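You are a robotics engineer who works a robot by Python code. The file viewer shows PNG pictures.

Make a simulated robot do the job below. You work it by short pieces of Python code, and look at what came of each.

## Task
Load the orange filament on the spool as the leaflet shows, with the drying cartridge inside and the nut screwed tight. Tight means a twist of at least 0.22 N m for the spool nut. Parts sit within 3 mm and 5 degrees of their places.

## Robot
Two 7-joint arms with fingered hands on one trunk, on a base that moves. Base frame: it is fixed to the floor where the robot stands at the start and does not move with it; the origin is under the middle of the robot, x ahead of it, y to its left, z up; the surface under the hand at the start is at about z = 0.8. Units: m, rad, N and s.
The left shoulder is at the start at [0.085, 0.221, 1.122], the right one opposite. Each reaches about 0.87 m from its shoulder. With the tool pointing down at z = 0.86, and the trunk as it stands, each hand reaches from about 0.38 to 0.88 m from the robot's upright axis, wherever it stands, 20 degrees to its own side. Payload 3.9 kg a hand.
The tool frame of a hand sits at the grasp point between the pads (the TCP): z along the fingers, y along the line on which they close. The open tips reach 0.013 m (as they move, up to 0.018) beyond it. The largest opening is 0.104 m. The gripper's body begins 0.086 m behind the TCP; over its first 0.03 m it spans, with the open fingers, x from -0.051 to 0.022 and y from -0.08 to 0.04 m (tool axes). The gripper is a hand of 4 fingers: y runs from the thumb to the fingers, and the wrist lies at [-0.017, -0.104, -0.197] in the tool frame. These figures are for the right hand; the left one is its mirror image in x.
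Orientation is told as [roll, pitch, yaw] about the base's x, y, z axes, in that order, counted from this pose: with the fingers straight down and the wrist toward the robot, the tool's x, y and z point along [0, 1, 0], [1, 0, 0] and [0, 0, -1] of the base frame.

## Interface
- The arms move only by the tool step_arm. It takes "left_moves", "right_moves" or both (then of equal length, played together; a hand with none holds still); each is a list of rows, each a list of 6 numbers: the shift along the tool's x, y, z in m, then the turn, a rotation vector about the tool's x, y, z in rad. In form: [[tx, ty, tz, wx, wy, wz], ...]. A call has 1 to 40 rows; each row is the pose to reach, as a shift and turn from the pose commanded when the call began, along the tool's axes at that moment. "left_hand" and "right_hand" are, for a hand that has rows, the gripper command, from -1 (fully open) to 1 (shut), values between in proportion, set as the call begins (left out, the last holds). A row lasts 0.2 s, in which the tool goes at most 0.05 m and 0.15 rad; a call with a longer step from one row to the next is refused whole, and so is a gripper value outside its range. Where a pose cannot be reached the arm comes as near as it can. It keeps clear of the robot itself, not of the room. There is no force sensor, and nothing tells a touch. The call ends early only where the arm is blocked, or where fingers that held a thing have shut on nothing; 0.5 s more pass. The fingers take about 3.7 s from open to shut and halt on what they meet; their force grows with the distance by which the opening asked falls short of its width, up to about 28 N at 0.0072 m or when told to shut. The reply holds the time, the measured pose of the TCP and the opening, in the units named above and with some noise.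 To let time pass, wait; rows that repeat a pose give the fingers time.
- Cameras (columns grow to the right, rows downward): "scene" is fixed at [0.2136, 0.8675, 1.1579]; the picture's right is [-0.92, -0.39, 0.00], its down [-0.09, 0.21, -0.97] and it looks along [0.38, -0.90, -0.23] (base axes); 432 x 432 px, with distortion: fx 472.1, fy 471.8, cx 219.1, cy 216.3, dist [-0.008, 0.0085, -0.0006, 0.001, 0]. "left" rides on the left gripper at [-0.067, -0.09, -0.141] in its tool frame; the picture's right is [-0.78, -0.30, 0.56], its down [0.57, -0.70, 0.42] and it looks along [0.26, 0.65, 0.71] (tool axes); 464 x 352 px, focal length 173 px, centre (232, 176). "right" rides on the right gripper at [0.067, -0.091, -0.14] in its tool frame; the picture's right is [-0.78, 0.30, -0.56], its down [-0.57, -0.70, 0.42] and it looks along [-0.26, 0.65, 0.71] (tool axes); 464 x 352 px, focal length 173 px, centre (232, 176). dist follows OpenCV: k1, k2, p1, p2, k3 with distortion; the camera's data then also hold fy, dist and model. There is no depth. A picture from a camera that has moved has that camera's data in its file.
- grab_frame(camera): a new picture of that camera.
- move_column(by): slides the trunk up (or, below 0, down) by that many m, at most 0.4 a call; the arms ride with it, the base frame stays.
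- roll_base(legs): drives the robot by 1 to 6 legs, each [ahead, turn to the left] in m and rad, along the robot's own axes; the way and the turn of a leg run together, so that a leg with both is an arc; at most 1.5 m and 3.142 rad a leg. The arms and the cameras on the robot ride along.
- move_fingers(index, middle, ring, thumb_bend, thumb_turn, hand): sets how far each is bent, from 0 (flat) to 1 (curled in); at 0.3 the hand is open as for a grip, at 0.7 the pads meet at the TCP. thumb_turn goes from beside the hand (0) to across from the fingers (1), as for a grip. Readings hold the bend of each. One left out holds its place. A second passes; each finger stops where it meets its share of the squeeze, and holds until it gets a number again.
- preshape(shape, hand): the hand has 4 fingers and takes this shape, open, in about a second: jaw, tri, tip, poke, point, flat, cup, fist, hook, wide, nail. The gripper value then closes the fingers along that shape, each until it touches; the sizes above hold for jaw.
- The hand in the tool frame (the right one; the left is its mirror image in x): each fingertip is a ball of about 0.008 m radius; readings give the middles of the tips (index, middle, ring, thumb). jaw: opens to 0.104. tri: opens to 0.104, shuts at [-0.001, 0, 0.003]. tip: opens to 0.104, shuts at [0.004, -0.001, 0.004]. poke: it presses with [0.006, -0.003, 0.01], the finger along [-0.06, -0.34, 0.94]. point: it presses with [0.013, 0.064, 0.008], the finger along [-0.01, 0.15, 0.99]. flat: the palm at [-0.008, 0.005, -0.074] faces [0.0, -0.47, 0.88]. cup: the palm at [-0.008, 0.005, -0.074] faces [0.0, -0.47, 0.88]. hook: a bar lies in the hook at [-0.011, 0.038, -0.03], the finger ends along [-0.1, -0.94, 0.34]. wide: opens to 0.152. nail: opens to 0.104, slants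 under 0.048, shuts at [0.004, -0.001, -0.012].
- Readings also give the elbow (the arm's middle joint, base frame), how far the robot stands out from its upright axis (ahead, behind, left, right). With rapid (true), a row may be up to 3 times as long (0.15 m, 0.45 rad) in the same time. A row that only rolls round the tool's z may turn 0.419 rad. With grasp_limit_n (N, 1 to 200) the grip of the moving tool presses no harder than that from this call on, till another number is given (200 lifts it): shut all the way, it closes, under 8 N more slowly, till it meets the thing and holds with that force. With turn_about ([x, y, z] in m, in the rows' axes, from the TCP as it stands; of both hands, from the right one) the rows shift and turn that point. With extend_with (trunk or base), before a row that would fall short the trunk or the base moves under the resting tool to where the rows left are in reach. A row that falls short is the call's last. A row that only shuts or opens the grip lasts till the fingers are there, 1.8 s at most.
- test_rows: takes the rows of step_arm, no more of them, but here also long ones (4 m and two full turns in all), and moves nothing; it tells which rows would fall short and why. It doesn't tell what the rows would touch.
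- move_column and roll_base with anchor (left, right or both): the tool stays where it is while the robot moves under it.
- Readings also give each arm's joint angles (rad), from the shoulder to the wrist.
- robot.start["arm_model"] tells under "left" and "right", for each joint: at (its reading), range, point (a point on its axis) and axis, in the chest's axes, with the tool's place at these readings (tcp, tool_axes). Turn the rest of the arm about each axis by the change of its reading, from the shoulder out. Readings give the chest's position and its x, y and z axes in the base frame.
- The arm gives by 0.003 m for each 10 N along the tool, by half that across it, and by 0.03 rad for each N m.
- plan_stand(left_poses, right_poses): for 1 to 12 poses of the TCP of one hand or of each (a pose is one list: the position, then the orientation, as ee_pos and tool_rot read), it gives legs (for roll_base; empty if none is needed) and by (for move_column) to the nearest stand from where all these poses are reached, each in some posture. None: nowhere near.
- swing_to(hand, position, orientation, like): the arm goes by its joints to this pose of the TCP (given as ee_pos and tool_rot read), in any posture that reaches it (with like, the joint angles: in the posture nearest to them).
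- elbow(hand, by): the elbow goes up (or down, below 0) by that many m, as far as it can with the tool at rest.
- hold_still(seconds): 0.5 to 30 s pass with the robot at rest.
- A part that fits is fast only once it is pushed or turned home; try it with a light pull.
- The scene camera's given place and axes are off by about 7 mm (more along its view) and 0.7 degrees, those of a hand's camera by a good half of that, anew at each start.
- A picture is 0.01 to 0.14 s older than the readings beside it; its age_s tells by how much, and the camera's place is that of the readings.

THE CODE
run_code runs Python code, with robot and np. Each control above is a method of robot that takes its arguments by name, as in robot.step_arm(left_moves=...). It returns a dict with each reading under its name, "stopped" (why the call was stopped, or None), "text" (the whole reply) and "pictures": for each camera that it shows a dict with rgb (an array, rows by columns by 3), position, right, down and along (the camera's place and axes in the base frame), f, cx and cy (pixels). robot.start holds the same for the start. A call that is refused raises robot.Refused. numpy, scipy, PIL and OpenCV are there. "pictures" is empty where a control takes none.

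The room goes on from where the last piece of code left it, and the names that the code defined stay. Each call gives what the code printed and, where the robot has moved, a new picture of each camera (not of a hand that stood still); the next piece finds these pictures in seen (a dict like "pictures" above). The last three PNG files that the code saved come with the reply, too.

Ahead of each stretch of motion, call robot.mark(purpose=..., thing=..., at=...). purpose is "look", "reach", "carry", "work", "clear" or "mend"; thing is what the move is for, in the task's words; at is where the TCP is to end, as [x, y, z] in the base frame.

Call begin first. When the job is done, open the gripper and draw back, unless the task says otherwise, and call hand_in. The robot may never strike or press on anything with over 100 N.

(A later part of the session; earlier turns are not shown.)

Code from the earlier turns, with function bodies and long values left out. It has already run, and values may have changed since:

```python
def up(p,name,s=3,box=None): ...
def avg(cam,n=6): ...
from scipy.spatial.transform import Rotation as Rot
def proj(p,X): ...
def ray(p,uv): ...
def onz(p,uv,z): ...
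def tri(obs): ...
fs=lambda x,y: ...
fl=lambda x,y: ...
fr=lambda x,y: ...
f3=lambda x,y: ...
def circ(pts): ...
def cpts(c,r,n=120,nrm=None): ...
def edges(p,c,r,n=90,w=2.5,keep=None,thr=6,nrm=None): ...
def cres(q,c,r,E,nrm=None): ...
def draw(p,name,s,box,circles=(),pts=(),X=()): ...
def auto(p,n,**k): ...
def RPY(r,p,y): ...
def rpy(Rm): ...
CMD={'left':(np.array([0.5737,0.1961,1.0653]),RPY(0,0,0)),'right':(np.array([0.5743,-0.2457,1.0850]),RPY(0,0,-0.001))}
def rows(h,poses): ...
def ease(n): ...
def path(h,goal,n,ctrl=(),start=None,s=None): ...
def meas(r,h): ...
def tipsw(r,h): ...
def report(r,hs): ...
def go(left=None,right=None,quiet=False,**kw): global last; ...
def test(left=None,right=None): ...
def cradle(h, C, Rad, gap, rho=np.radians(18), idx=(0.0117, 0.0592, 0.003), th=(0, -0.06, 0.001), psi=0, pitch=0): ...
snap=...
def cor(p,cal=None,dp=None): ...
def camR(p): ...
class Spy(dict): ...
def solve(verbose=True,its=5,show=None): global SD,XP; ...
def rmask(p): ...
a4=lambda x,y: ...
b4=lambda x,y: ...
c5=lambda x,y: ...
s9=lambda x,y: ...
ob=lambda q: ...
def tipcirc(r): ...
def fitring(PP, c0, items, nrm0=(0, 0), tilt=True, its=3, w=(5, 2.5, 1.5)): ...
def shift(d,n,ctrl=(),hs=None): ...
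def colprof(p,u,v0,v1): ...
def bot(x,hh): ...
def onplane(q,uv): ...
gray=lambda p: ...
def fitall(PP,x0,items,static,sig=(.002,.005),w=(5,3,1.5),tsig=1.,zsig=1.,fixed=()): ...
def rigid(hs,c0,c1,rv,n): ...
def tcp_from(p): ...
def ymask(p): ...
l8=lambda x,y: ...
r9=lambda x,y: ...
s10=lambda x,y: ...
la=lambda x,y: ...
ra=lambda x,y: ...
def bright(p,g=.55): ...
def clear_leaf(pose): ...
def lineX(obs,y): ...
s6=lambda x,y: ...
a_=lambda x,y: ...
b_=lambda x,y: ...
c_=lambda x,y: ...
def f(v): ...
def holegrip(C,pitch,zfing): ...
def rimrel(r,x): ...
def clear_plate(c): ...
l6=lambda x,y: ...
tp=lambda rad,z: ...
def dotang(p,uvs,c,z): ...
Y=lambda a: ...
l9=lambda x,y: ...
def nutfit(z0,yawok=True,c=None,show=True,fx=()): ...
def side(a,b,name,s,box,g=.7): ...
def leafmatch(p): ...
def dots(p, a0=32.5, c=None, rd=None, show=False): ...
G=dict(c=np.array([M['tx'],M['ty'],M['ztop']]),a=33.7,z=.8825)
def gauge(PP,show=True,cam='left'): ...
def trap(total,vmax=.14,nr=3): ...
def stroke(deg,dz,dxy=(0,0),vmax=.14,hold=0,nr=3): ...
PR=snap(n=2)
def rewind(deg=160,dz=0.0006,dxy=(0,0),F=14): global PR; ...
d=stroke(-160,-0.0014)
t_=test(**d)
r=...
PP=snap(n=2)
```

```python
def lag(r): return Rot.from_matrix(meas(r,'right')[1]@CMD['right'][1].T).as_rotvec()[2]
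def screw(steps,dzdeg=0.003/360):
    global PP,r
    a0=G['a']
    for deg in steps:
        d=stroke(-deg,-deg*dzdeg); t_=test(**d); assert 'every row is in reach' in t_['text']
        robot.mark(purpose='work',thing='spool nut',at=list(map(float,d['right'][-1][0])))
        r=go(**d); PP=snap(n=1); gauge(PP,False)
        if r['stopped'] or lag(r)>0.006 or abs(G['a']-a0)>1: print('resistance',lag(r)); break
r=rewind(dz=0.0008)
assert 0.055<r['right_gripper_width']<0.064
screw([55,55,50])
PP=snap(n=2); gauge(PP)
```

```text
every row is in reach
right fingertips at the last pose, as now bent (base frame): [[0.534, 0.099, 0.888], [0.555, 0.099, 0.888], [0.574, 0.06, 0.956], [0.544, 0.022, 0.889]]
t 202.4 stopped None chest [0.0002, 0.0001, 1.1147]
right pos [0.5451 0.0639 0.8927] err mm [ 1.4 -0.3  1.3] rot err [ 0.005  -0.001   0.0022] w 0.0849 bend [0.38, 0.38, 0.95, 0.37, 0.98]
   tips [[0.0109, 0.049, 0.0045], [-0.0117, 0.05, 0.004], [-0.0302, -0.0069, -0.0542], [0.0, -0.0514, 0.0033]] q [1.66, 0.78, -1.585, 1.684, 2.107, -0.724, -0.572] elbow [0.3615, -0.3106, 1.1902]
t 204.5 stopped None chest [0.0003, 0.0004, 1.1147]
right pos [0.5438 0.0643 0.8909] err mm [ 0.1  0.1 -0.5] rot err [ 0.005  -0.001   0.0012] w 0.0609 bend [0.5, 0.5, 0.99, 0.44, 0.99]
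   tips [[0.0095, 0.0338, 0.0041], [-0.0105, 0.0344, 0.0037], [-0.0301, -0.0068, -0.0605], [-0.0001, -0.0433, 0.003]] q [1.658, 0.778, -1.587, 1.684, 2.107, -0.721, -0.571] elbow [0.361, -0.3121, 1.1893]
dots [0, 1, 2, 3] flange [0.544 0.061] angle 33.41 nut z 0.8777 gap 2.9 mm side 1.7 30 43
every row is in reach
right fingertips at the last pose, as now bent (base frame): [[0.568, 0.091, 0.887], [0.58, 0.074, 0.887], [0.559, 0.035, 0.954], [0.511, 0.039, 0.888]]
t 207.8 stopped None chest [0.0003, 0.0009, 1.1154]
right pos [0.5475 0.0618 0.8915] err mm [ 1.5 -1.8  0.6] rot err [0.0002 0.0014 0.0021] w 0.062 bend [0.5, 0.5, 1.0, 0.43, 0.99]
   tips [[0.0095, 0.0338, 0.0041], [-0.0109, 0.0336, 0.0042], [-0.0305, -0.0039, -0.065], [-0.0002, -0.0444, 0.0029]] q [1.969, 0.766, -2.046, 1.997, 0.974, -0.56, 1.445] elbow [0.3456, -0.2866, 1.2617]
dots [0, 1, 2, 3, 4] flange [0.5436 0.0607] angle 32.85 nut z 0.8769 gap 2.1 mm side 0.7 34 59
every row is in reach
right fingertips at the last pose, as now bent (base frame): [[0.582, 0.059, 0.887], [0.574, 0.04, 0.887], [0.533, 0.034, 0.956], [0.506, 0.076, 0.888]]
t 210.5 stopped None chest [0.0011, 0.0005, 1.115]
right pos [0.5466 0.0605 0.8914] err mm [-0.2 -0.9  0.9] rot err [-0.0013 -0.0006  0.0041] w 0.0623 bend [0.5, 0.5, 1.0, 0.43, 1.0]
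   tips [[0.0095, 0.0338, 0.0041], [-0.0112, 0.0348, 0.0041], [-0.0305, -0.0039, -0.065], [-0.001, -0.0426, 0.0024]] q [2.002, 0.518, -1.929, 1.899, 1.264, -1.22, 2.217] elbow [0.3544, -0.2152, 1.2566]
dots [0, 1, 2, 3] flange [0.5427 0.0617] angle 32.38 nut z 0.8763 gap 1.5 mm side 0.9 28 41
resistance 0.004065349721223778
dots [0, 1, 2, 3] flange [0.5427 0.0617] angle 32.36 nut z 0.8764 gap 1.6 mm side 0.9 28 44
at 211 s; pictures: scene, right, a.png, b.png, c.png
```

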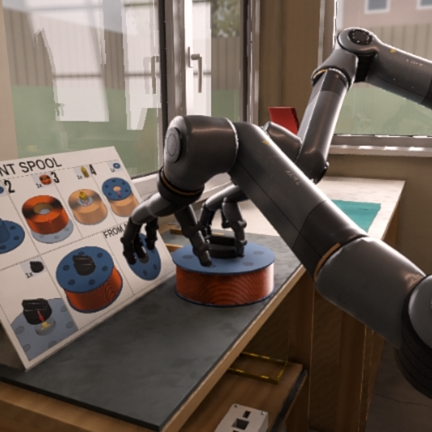

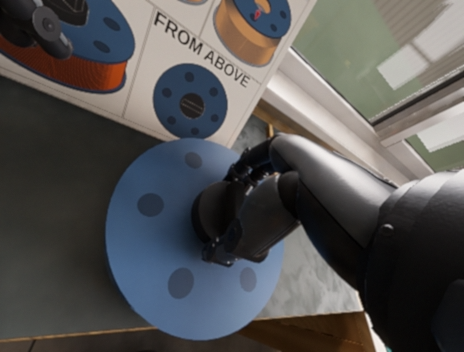

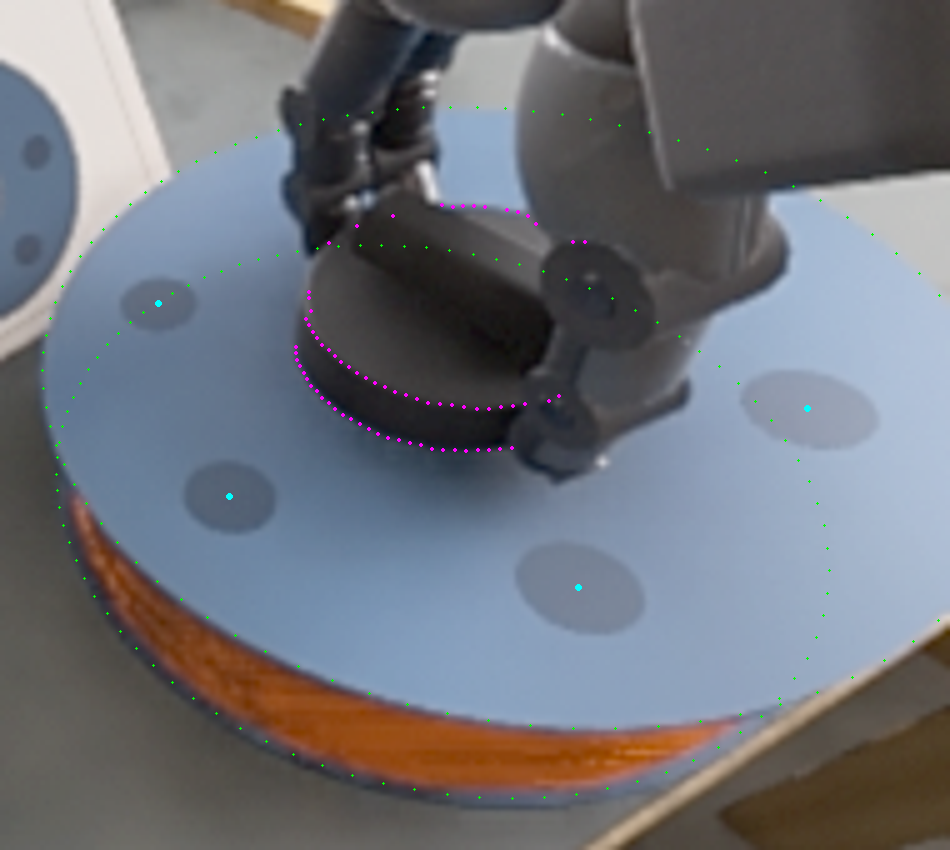

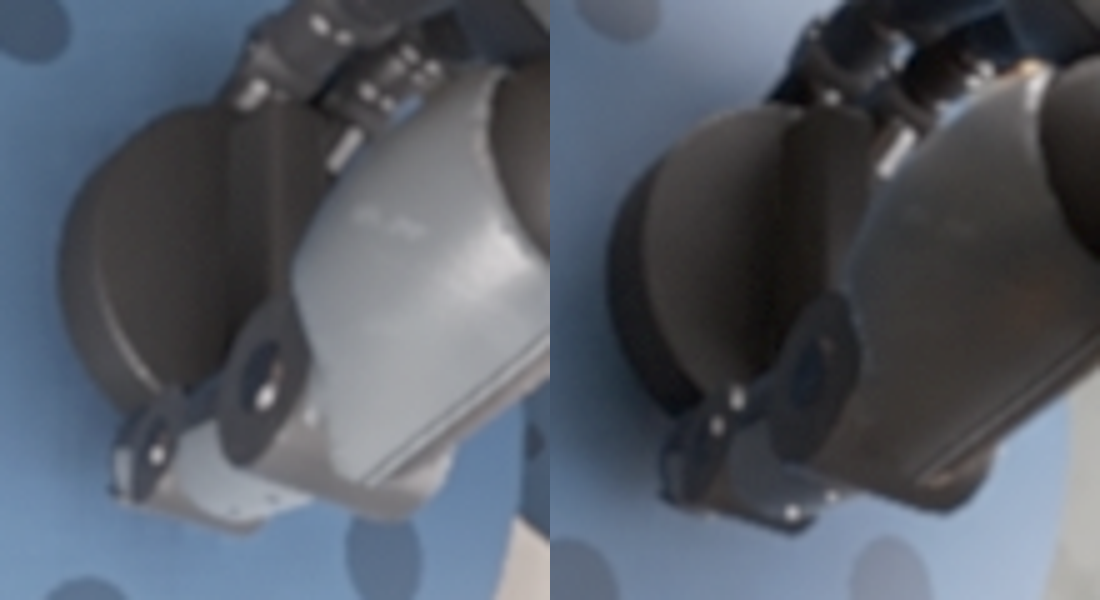

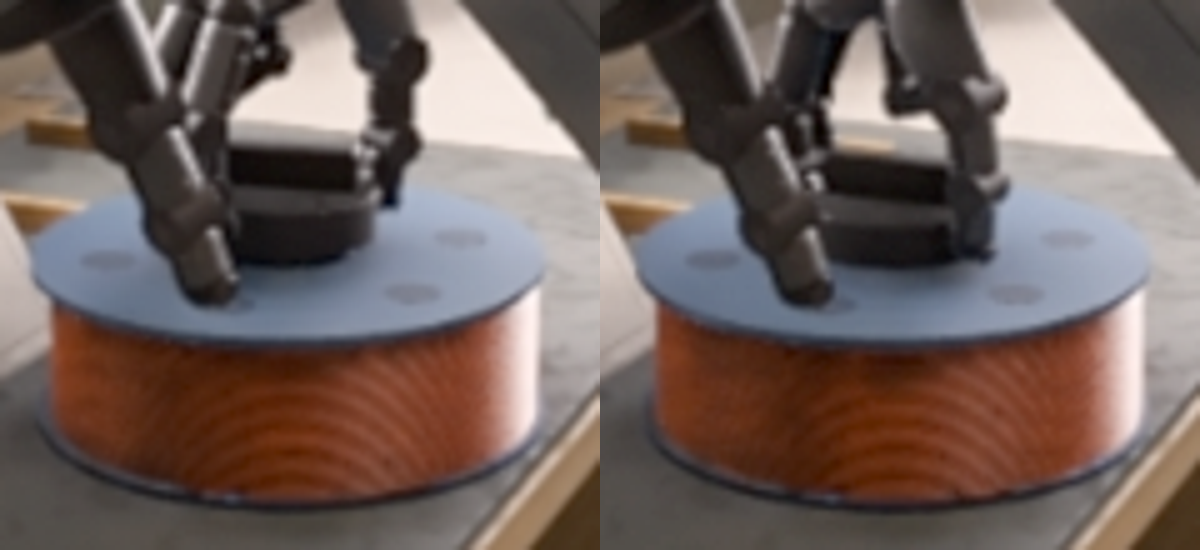

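```python
NT=np.array([0,-0.0038,0])
screw([45])
PP=snap(n=2); gauge(PP)
```

```text
every row is in reach
right fingertips at the last pose, as now bent (base frame): [[0.569, 0.033, 0.886], [0.549, 0.024, 0.886], [0.516, 0.05, 0.955], [0.527, 0.098, 0.887]]
t 215.0 stopped None chest [0.0004, 0.0011, 1.1169]
right pos [0.5457 0.0594 0.8896] err mm [ 0.8  0.1 -0.5] rot err [-0.0018 -0.0008  0.0025] w 0.0625 bend [0.5, 0.5, 1.0, 0.43, 0.99]
   tips [[0.0095, 0.0338, 0.0041], [-0.0112, 0.0348, 0.0041], [-0.0305, -0.0039, -0.065], [0.0011, -0.0436, 0.0028]] q [1.951, 0.281, -1.822, 1.529, 1.681, -1.613, 2.656] elbow [0.3606, -0.151, 1.2284]
dots [0, 1, 2, 3, 5] flange [0.5429 0.0621] angle 32.25 nut z 0.8759 gap 1.1 mm side 1.3 29 51
dots [0, 1, 2, 3, 5] flange [0.543  0.0622] angle 32.27 nut z 0.8760 gap 1.2 mm side 1.3 28 54
at 215 s; pictures: scene, right, a.png, b.png, c.png
```

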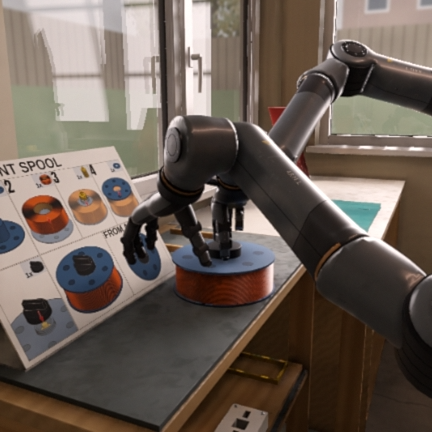

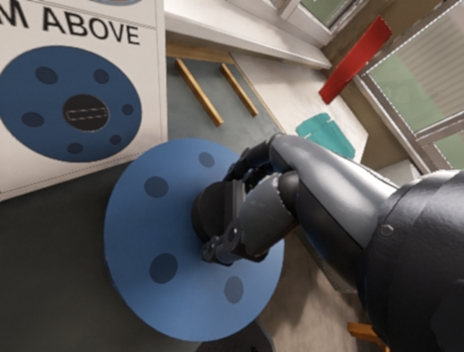

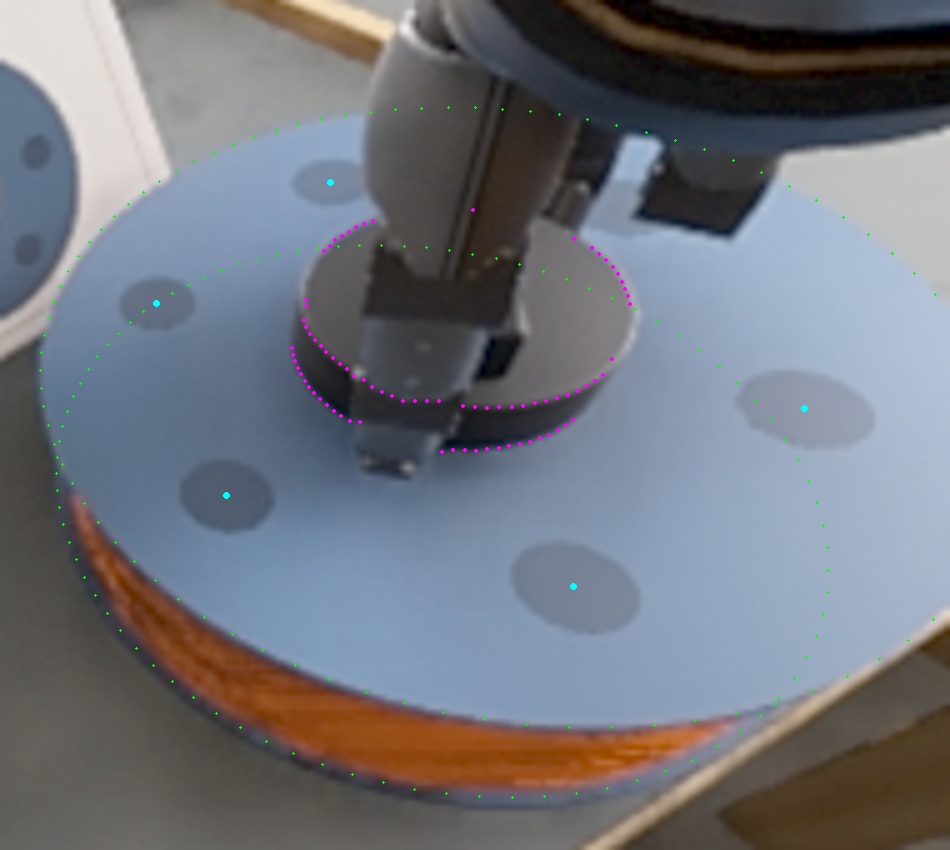

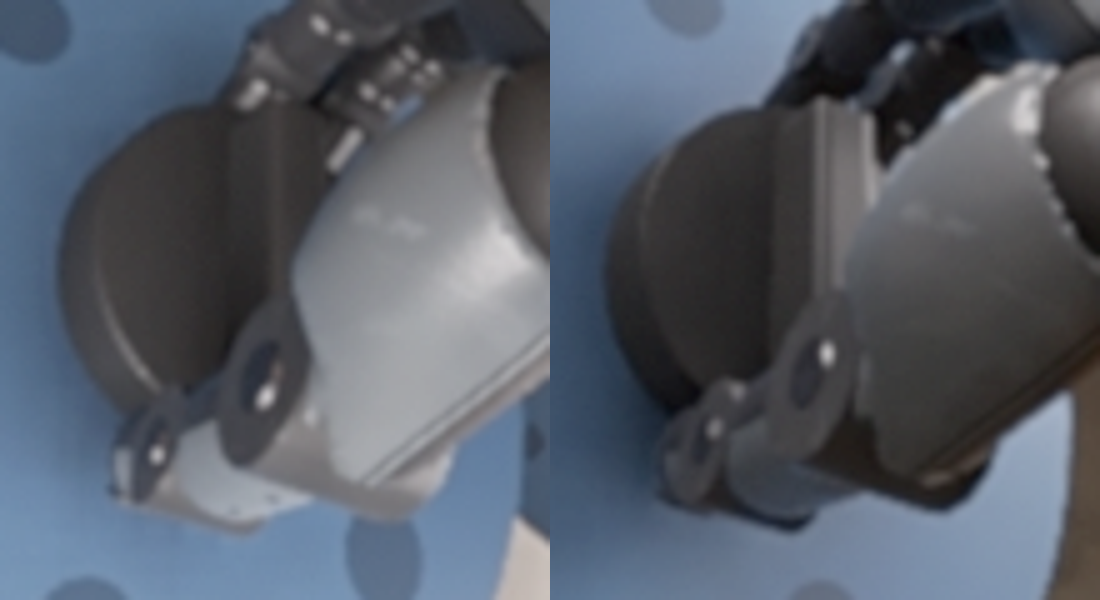

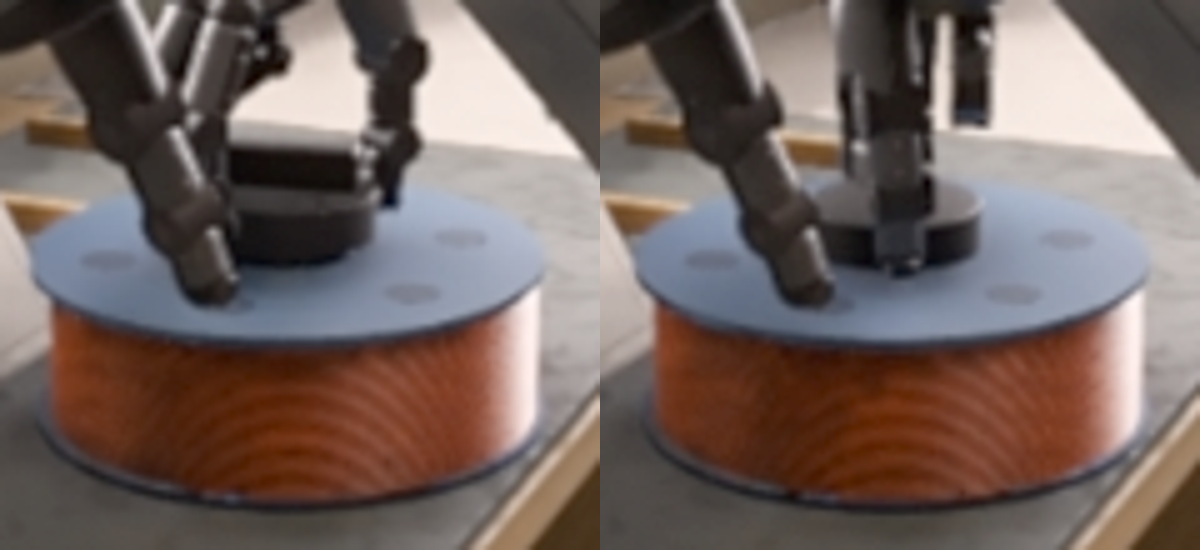

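```python
NT=np.array([0,-0.0035,0])
r=rewind(deg=155,dz=0.0006,dxy=(0.0007,0),F=18)
assert 0.055<r['right_gripper_width']<0.065
screw([50,35,30,30],dzdeg=0.002/360)
PP=snap(n=2); gauge(PP)
```

```text
every row is in reach
right fingertips at the last pose, as now bent (base frame): [[0.534, 0.1, 0.887], [0.555, 0.1, 0.887], [0.574, 0.062, 0.956], [0.544, 0.023, 0.888]]
t 224.6 stopped None chest [0.0003, 0.0002, 1.1142]
right pos [0.5443 0.0648 0.8903] err mm [ 0.2 -1.1 -0.4] rot err [0.006  0.001  0.0042] w 0.0848 bend [0.38, 0.38, 0.95, 0.37, 0.99]
   tips [[0.011, 0.0492, 0.0037], [-0.0111, 0.0499, 0.0038], [-0.0298, -0.0072, -0.0547], [-0.0009, -0.0498, 0.0026]] q [1.677, 0.773, -1.604, 1.679, 2.129, -0.714, -0.583] elbow [0.3601, -0.3117, 1.194]
t 226.7 stopped None chest [0.0004, 0.0005, 1.1141]
right pos [0.5442 0.065  0.8898] err mm [ 0.1 -0.9 -0.9] rot err [0.006  0.001  0.0042] w 0.0598 bend [0.5, 0.51, 0.99, 0.44, 1.0]
   tips [[0.0098, 0.0331, 0.0044], [-0.0104, 0.033, 0.0031], [-0.0302, -0.007, -0.0601], [-0.0013, -0.0423, 0.003]] q [1.676, 0.773, -1.602, 1.679, 2.129, -0.714, -0.585] elbow [0.3601, -0.3117, 1.194]
dots [0, 1, 2, 3] flange [0.5416 0.0608] angle 32.22 nut z 0.8766 gap 1.8 mm side 1.9 23 43
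every row is in reach
right fingertips at the last pose, as now bent (base frame): [[0.567, 0.094, 0.886], [0.579, 0.077, 0.886], [0.561, 0.037, 0.953], [0.515, 0.036, 0.887]]
t 229.5 stopped None chest [0.0006, 0.0003, 1.1161]
right pos [0.5472 0.0645 0.8919] err mm [ 0.4 -0.2  1.5] rot err [ 0.0026 -0.0031  0.0009] w 0.0588 bend [0.5, 0.51, 1.0, 0.45, 1.0]
   tips [[0.0098, 0.0331, 0.0044], [-0.0113, 0.0333, 0.0029], [-0.0287, -0.0051, -0.0647], [-0.0012, -0.0441, 0.0039]] q [1.972, 0.77, -2.065, 1.983, 0.99, -0.483, 1.354] elbow [0.3443, -0.29, 1.2631]
dots [0, 1, 2, 3, 4] flange [0.5415 0.0607] angle 32.16 nut z 0.8756 gap 0.8 mm side 1.5 31 61
every row is in reach
right fingertips at the last pose, as now bent (base frame): [[0.58, 0.075, 0.886], [0.582, 0.055, 0.887], [0.545, 0.032, 0.954], [0.504, 0.058, 0.887]]
t 231.9 stopped None chest [0.0007, -0.0009, 1.1152]
right pos [0.5475 0.0612 0.8895] err mm [-0.1 -1.6 -0.7] rot err [-0.0009 -0.0011  0.0037] w 0.0591 bend [0.51, 0.51, 1.0, 0.44, 1.0]
   tips [[0.0098, 0.0331, 0.0044], [-0.0116, 0.0324, 0.0044], [-0.0298, -0.0056, -0.065], [-0.0012, -0.0441, 0.0039]] q [1.957, 0.658, -1.967, 1.988, 1.028, -0.965, 1.909] elbow [0.3533, -0.2597, 1.2564]
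dots [0, 1, 2, 3] flange [0.543  0.0609] angle 31.83 nut z 0.8752 gap 0.4 mm side 0.9 35 61
every row is in reach
right fingertips at the last pose, as now bent (base frame): [[0.582, 0.056, 0.886], [0.572, 0.037, 0.886], [0.53, 0.036, 0.955], [0.507, 0.079, 0.887]]
t 234.1 stopped None chest [-0.0009, -0.0016, 1.115]
right pos [0.5478 0.0607 0.8898] err mm [ 0.5 -0.3 -0.3] rot err [-0.     -0.      0.0023] w 0.0596 bend [0.5, 0.51, 1.0, 0.44, 0.99]
   tips [[0.0098, 0.0331, 0.0044], [-0.0116, 0.0324, 0.0044], [-0.0298, -0.0056, -0.065], [0.0011, -0.0438, 0.0039]] q [1.981, 0.49, -1.904, 1.861, 1.3, -1.283, 2.26] elbow [0.3596, -0.2099, 1.252]
dots [0, 1, 2, 3] flange [0.5436 0.062 ] angle 31.50 nut z 0.8751 gap 0.3 mm side 0.2 26 48
every row is in reach
right fingertips at the last pose, as now bent (base frame): [[0.573, 0.038, 0.886], [0.556, 0.027, 0.886], [0.519, 0.046, 0.955], [0.522, 0.096, 0.887]]
t 236.7 stopped None chest [0.0003, -0.0003, 1.1154]
right pos [0.546  0.0606 0.8891] err mm [-0.1  1.  -0.8] rot err [-0.0036 -0.0001  0.0029] w 0.0585 bend [0.5, 0.51, 1.0, 0.45, 0.99]
   tips [[0.0098, 0.0331, 0.0044], [-0.0116, 0.0324, 0.0044], [-0.0298, -0.0056, -0.065], [0.0005, -0.0446, 0.0029]] q [1.96, 0.33, -1.833, 1.623, 1.585, -1.55, 2.559] elbow [0.3584, -0.1649, 1.2336]
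dots [0, 1, 2, 3, 5] flange [0.5437 0.062 ] angle 31.52 nut z 0.8741 gap -0.7 mm side 1.0 28 46
dots [0, 1, 2, 3, 5] flange [0.5437 0.062 ] angle 31.52 nut z 0.8740 gap -0.8 mm side 1.1 28 43
at 237 s; pictures: scene, right, a.png, b.png, c.png
```

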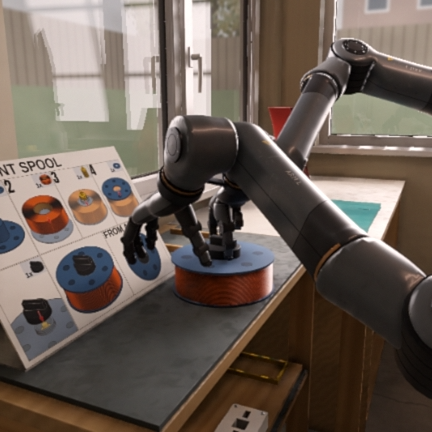

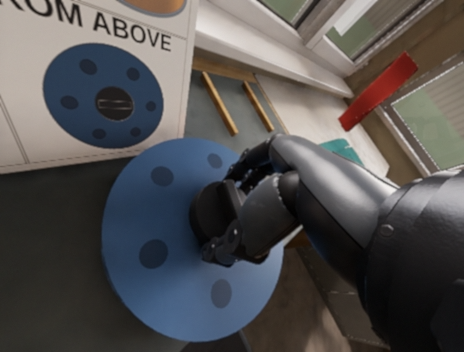

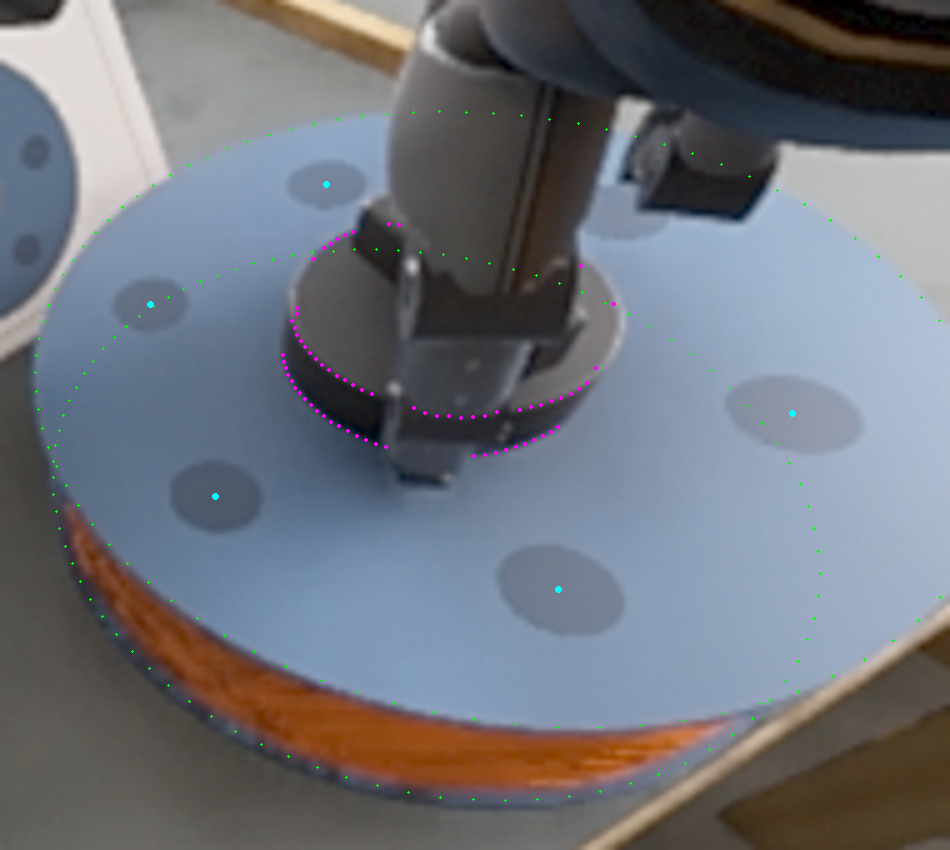

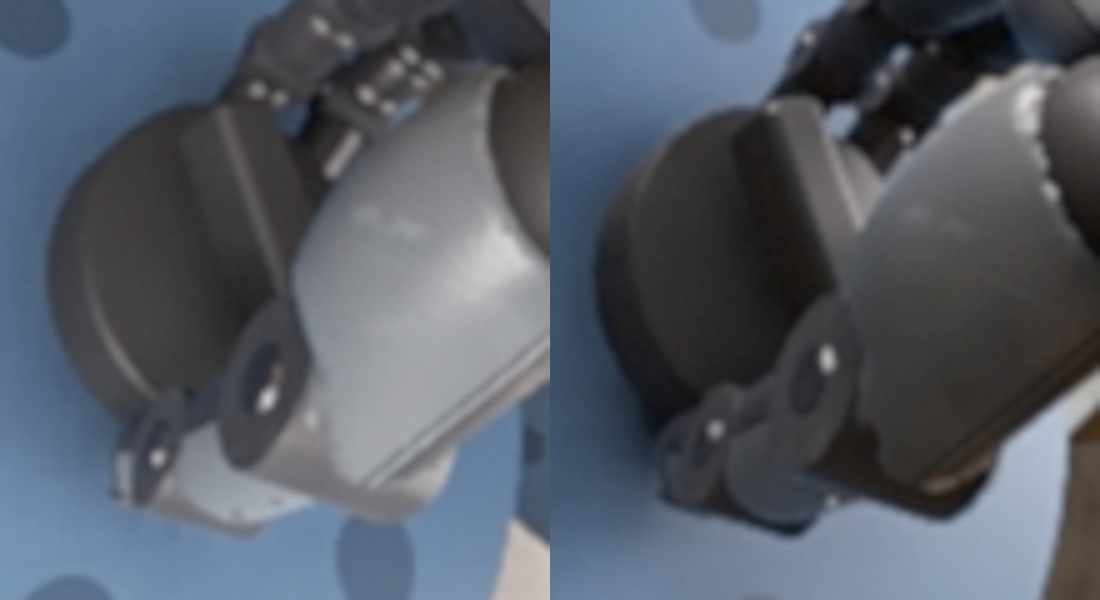

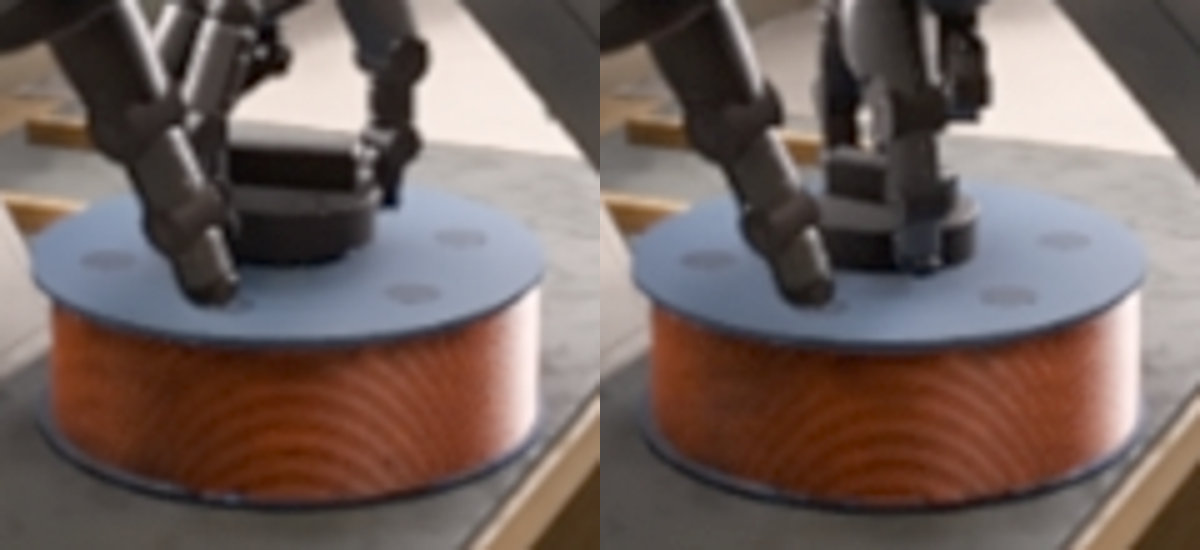

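```python
screw([20],dzdeg=0.002/360)
PP=snap(n=2); gauge(PP)
```

```text
every row is in reach
right fingertips at the last pose, as now bent (base frame): [[0.563, 0.03, 0.886], [0.543, 0.025, 0.886], [0.515, 0.056, 0.955], [0.534, 0.101, 0.887]]
t 240.6 stopped None chest [-0.0001, 0.0001, 1.1144]
right pos [0.5456 0.0608 0.8888] err mm [ 0.6  1.7 -1. ] rot err [-0.0033 -0.003   0.001 ] w 0.0585 bend [0.5, 0.51, 1.0, 0.45, 0.99]
   tips [[0.0098, 0.0331, 0.0044], [-0.0116, 0.0324, 0.0044], [-0.0298, -0.0056, -0.065], [0.0005, -0.0446, 0.0029]] q [1.929, 0.227, -1.801, 1.415, 1.756, -1.686, 2.749] elbow [0.3592, -0.1404, 1.2203]
dots [0, 1, 2, 3] flange [0.5446 0.0625] angle 31.06 nut z 0.8744 gap -0.4 mm side 1.3 28 47
dots [0, 1, 2, 3] flange [0.5445 0.0625] angle 31.09 nut z 0.8739 gap -0.9 mm side 1.0 27 46
at 241 s; pictures: scene, right, a.png, b.png, c.png
```

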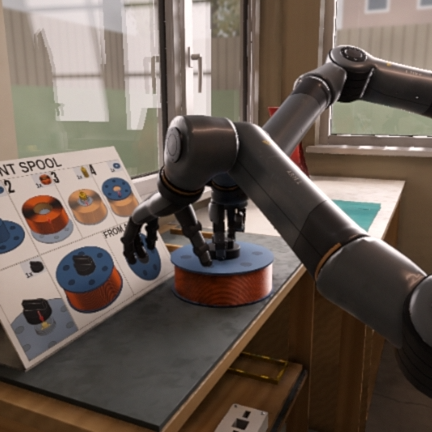

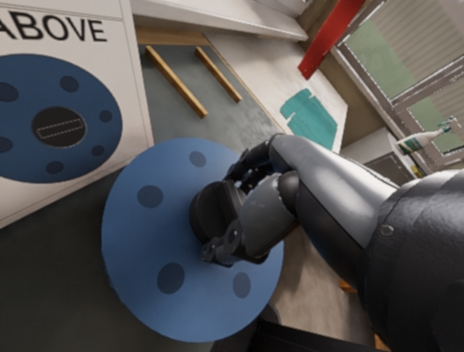

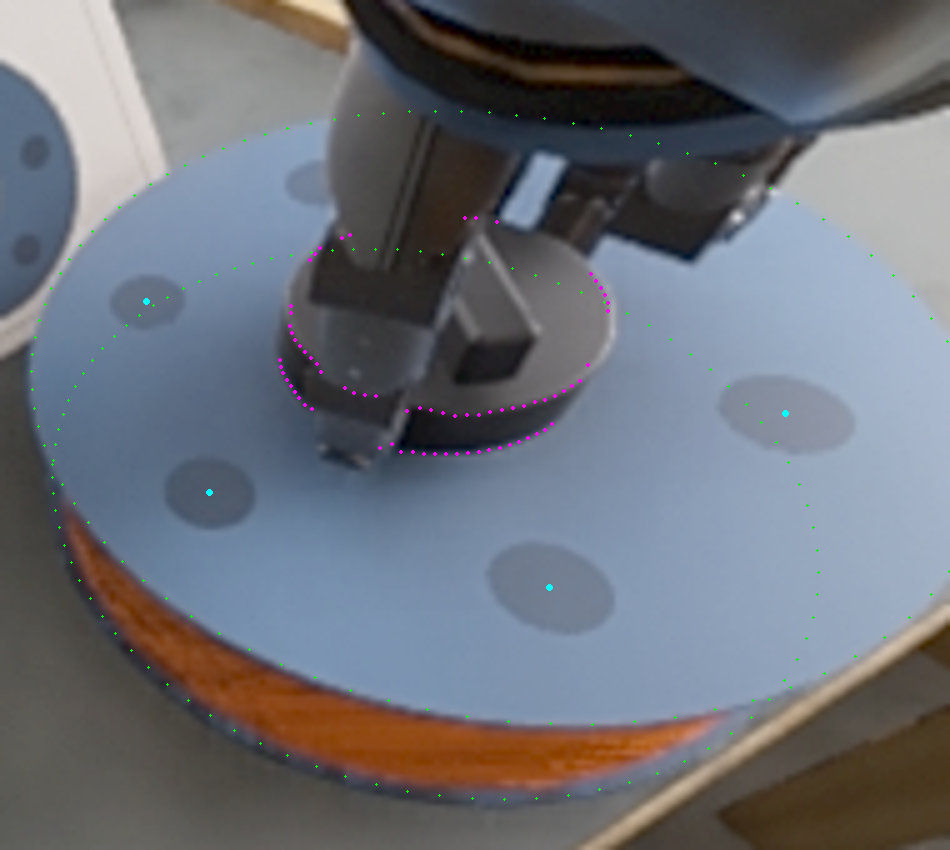

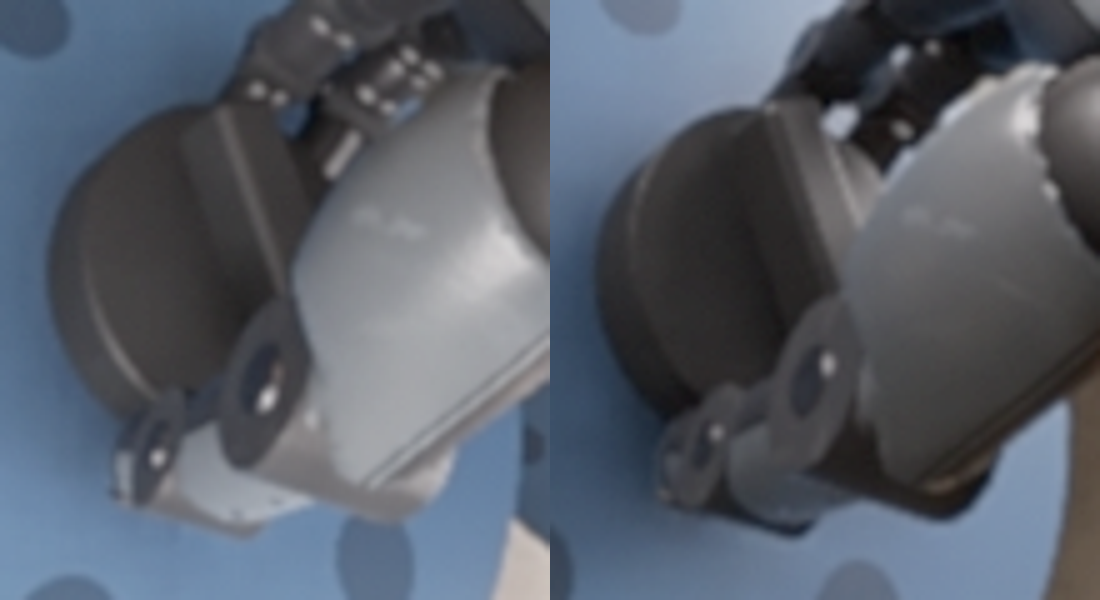

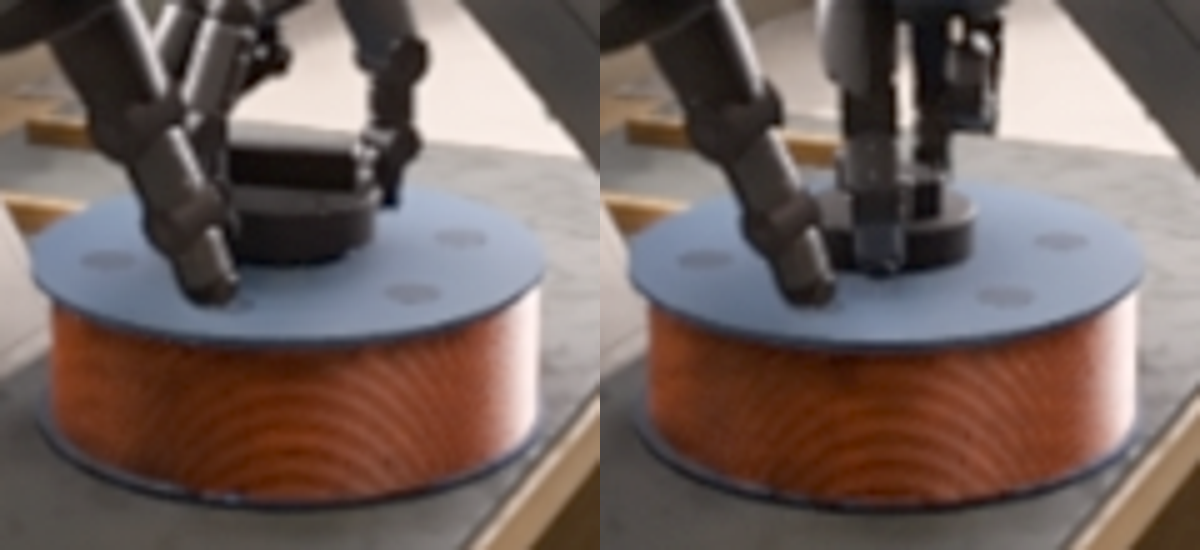

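```python
NT=np.array([0.0005,-0.004,0])
r=rewind(deg=140,dz=0.0002,dxy=(-0.0003,-0.0003),F=18)
assert 0.055<r['right_gripper_width']<0.065
screw([40,30,30,30],dzdeg=0.002/360)
PP=snap(n=2); gauge(PP)
```

```text
every row is in reach
right fingertips at the last pose, as now bent (base frame): [[0.551, 0.1, 0.886], [0.57, 0.09, 0.886], [0.572, 0.049, 0.955], [0.528, 0.026, 0.887]]
t 249.0 stopped None chest [-0.0, 0.0, 1.1161]
right pos [0.5474 0.0655 0.8904] err mm [ 1.1 -0.7  0.4] rot err [0.0027 0.001  0.0015] w 0.0844 bend [0.38, 0.38, 0.95, 0.38, 0.99]
   tips [[0.0119, 0.0496, 0.0044], [-0.0109, 0.0496, 0.0047], [-0.0307, -0.0071, -0.0542], [0.0003, -0.0499, 0.0028]] q [2.005, 0.742, -2.039, 1.88, 1.772, -0.286, 0.288] elbow [0.3432, -0.2786, 1.27]
t 250.9 stopped None chest [-0.0002, 0.0003, 1.1161]
right pos [0.5473 0.0659 0.8904] err mm [ 1.  -0.3  0.4] rot err [0.0045 0.0001 0.0015] w 0.0595 bend [0.49, 0.5, 0.98, 0.45, 1.0]
   tips [[0.01, 0.035, 0.0033], [-0.0109, 0.0334, 0.0036], [-0.0303, -0.0067, -0.059], [0.0, -0.0413, 0.0035]] q [2.005, 0.742, -2.039, 1.88, 1.768, -0.283, 0.291] elbow [0.3432, -0.2786, 1.27]
dots [1, 2, 3] flange [0.5445 0.0624] angle 31.04 nut z 0.8743 gap -0.5 mm side 1.3 30 46
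every row is in reach
right fingertips at the last pose, as now bent (base frame): [[0.576, 0.088, 0.886], [0.584, 0.068, 0.886], [0.555, 0.034, 0.952], [0.51, 0.046, 0.887]]
t 253.2 stopped None chest [0.0009, 0.0018, 1.1154]
right pos [0.549  0.0639 0.8919] err mm [ 1.  -0.1  2.1] rot err [ 0.0084 -0.0038  0.0047] w 0.0592 bend [0.49, 0.51, 1.0, 0.45, 0.99]
   tips [[0.01, 0.035, 0.0033], [-0.0117, 0.0331, 0.0045], [-0.0307, -0.0049, -0.0642], [0.0, -0.0413, 0.0035]] q [1.957, 0.74, -2.021, 2.0, 0.944, -0.691, 1.63] elbow [0.3445, -0.2844, 1.2575]
dots [0, 1, 2, 3, 5] flange [0.5456 0.0629] angle 30.99 nut z 0.8738 gap -1.0 mm side 0.3 34 49
every row is in reach
right fingertips at the last pose, as now bent (base frame): [[0.584, 0.069, 0.886], [0.58, 0.048, 0.886], [0.541, 0.032, 0.954], [0.506, 0.065, 0.887]]
t 255.3 stopped None chest [-0.0005, 0.0009, 1.115]
right pos [0.549  0.0609 0.8903] err mm [ 0.9 -1.   0.7] rot err [ 0.0068 -0.0026  0.0063] w 0.0592 bend [0.49, 0.5, 1.0, 0.45, 0.99]
   tips [[0.01, 0.035, 0.0033], [-0.0117, 0.0331, 0.0045], [-0.0304, -0.0043, -0.0635], [0.0, -0.0413, 0.0035]] q [1.995, 0.602, -1.972, 1.967, 1.112, -1.052, 2.051] elbow [0.3536, -0.2382, 1.2631]
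dots [0, 1, 2, 3] flange [0.5447 0.0632] angle 30.86 nut z 0.8739 gap -0.9 mm side 1.0 33 50
resistance 0.006273434922813087
dots [0, 1, 2, 3] flange [0.5447 0.0632] angle 30.86 nut z 0.8738 gap -1.0 mm side 1.0 33 48
at 256 s; pictures: scene, right, a.png, b.png, c.png
```

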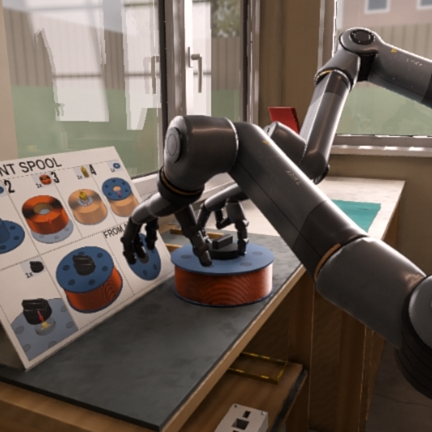

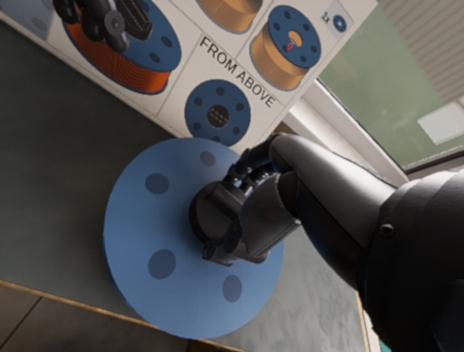

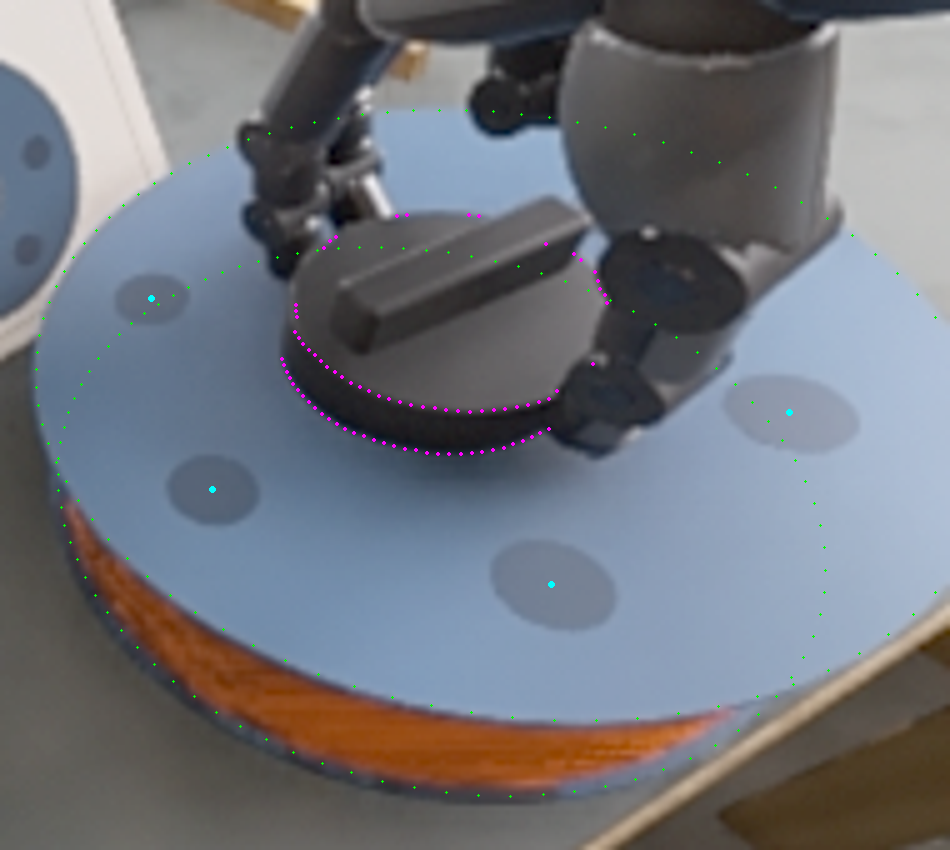

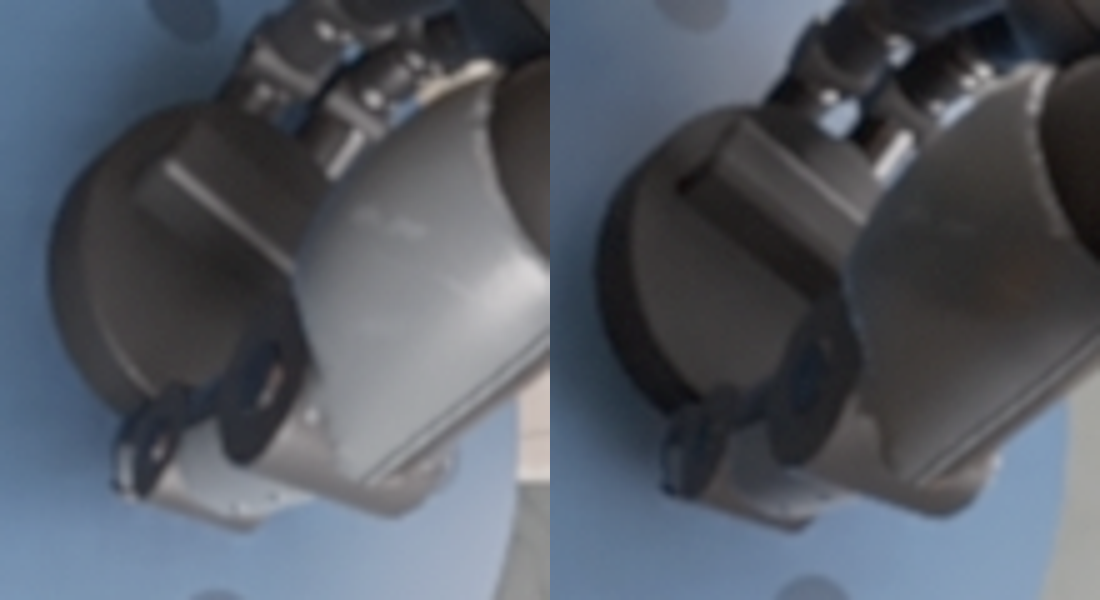

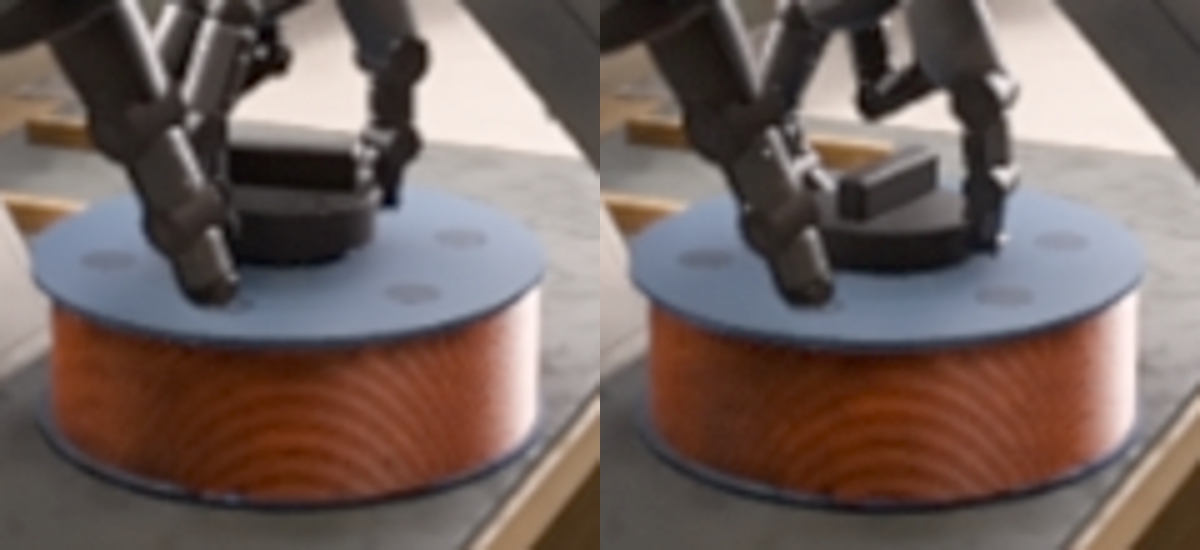

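```python
screw([20],dzdeg=0.002/360)
PP=snap(n=2); gauge(PP)
```

```text
every row is in reach
right fingertips at the last pose, as now bent (base frame): [[0.584, 0.055, 0.885], [0.573, 0.037, 0.885], [0.531, 0.035, 0.953], [0.51, 0.078, 0.887]]
t 259.1 stopped None chest [-0.0003, 0.0004, 1.1151]
right pos [0.5476 0.0596 0.8909] err mm [ 0.  -1.   1.4] rot err [-0.0041  0.003   0.0113] w 0.058 bend [0.5, 0.5, 1.0, 0.45, 1.0]
   tips [[0.0094, 0.0337, 0.0043], [-0.0109, 0.0341, 0.0045], [-0.0304, -0.0043, -0.0635], [-0.0018, -0.0423, 0.0026]] q [1.988, 0.492, -1.909, 1.864, 1.302, -1.276, 2.253] elbow [0.3535, -0.21, 1.2526]
dots [] flange [0.5447 0.0632] angle 30.86 nut z 0.8760 gap 1.2 mm side 0.6 30 59
resistance 0.011334788445129333
dots [] flange [0.5447 0.0632] angle 30.86 nut z 0.8757 gap 0.9 mm side 0.7 30 59
at 259 s; pictures: scene, right, a.png, b.png, c.png
```

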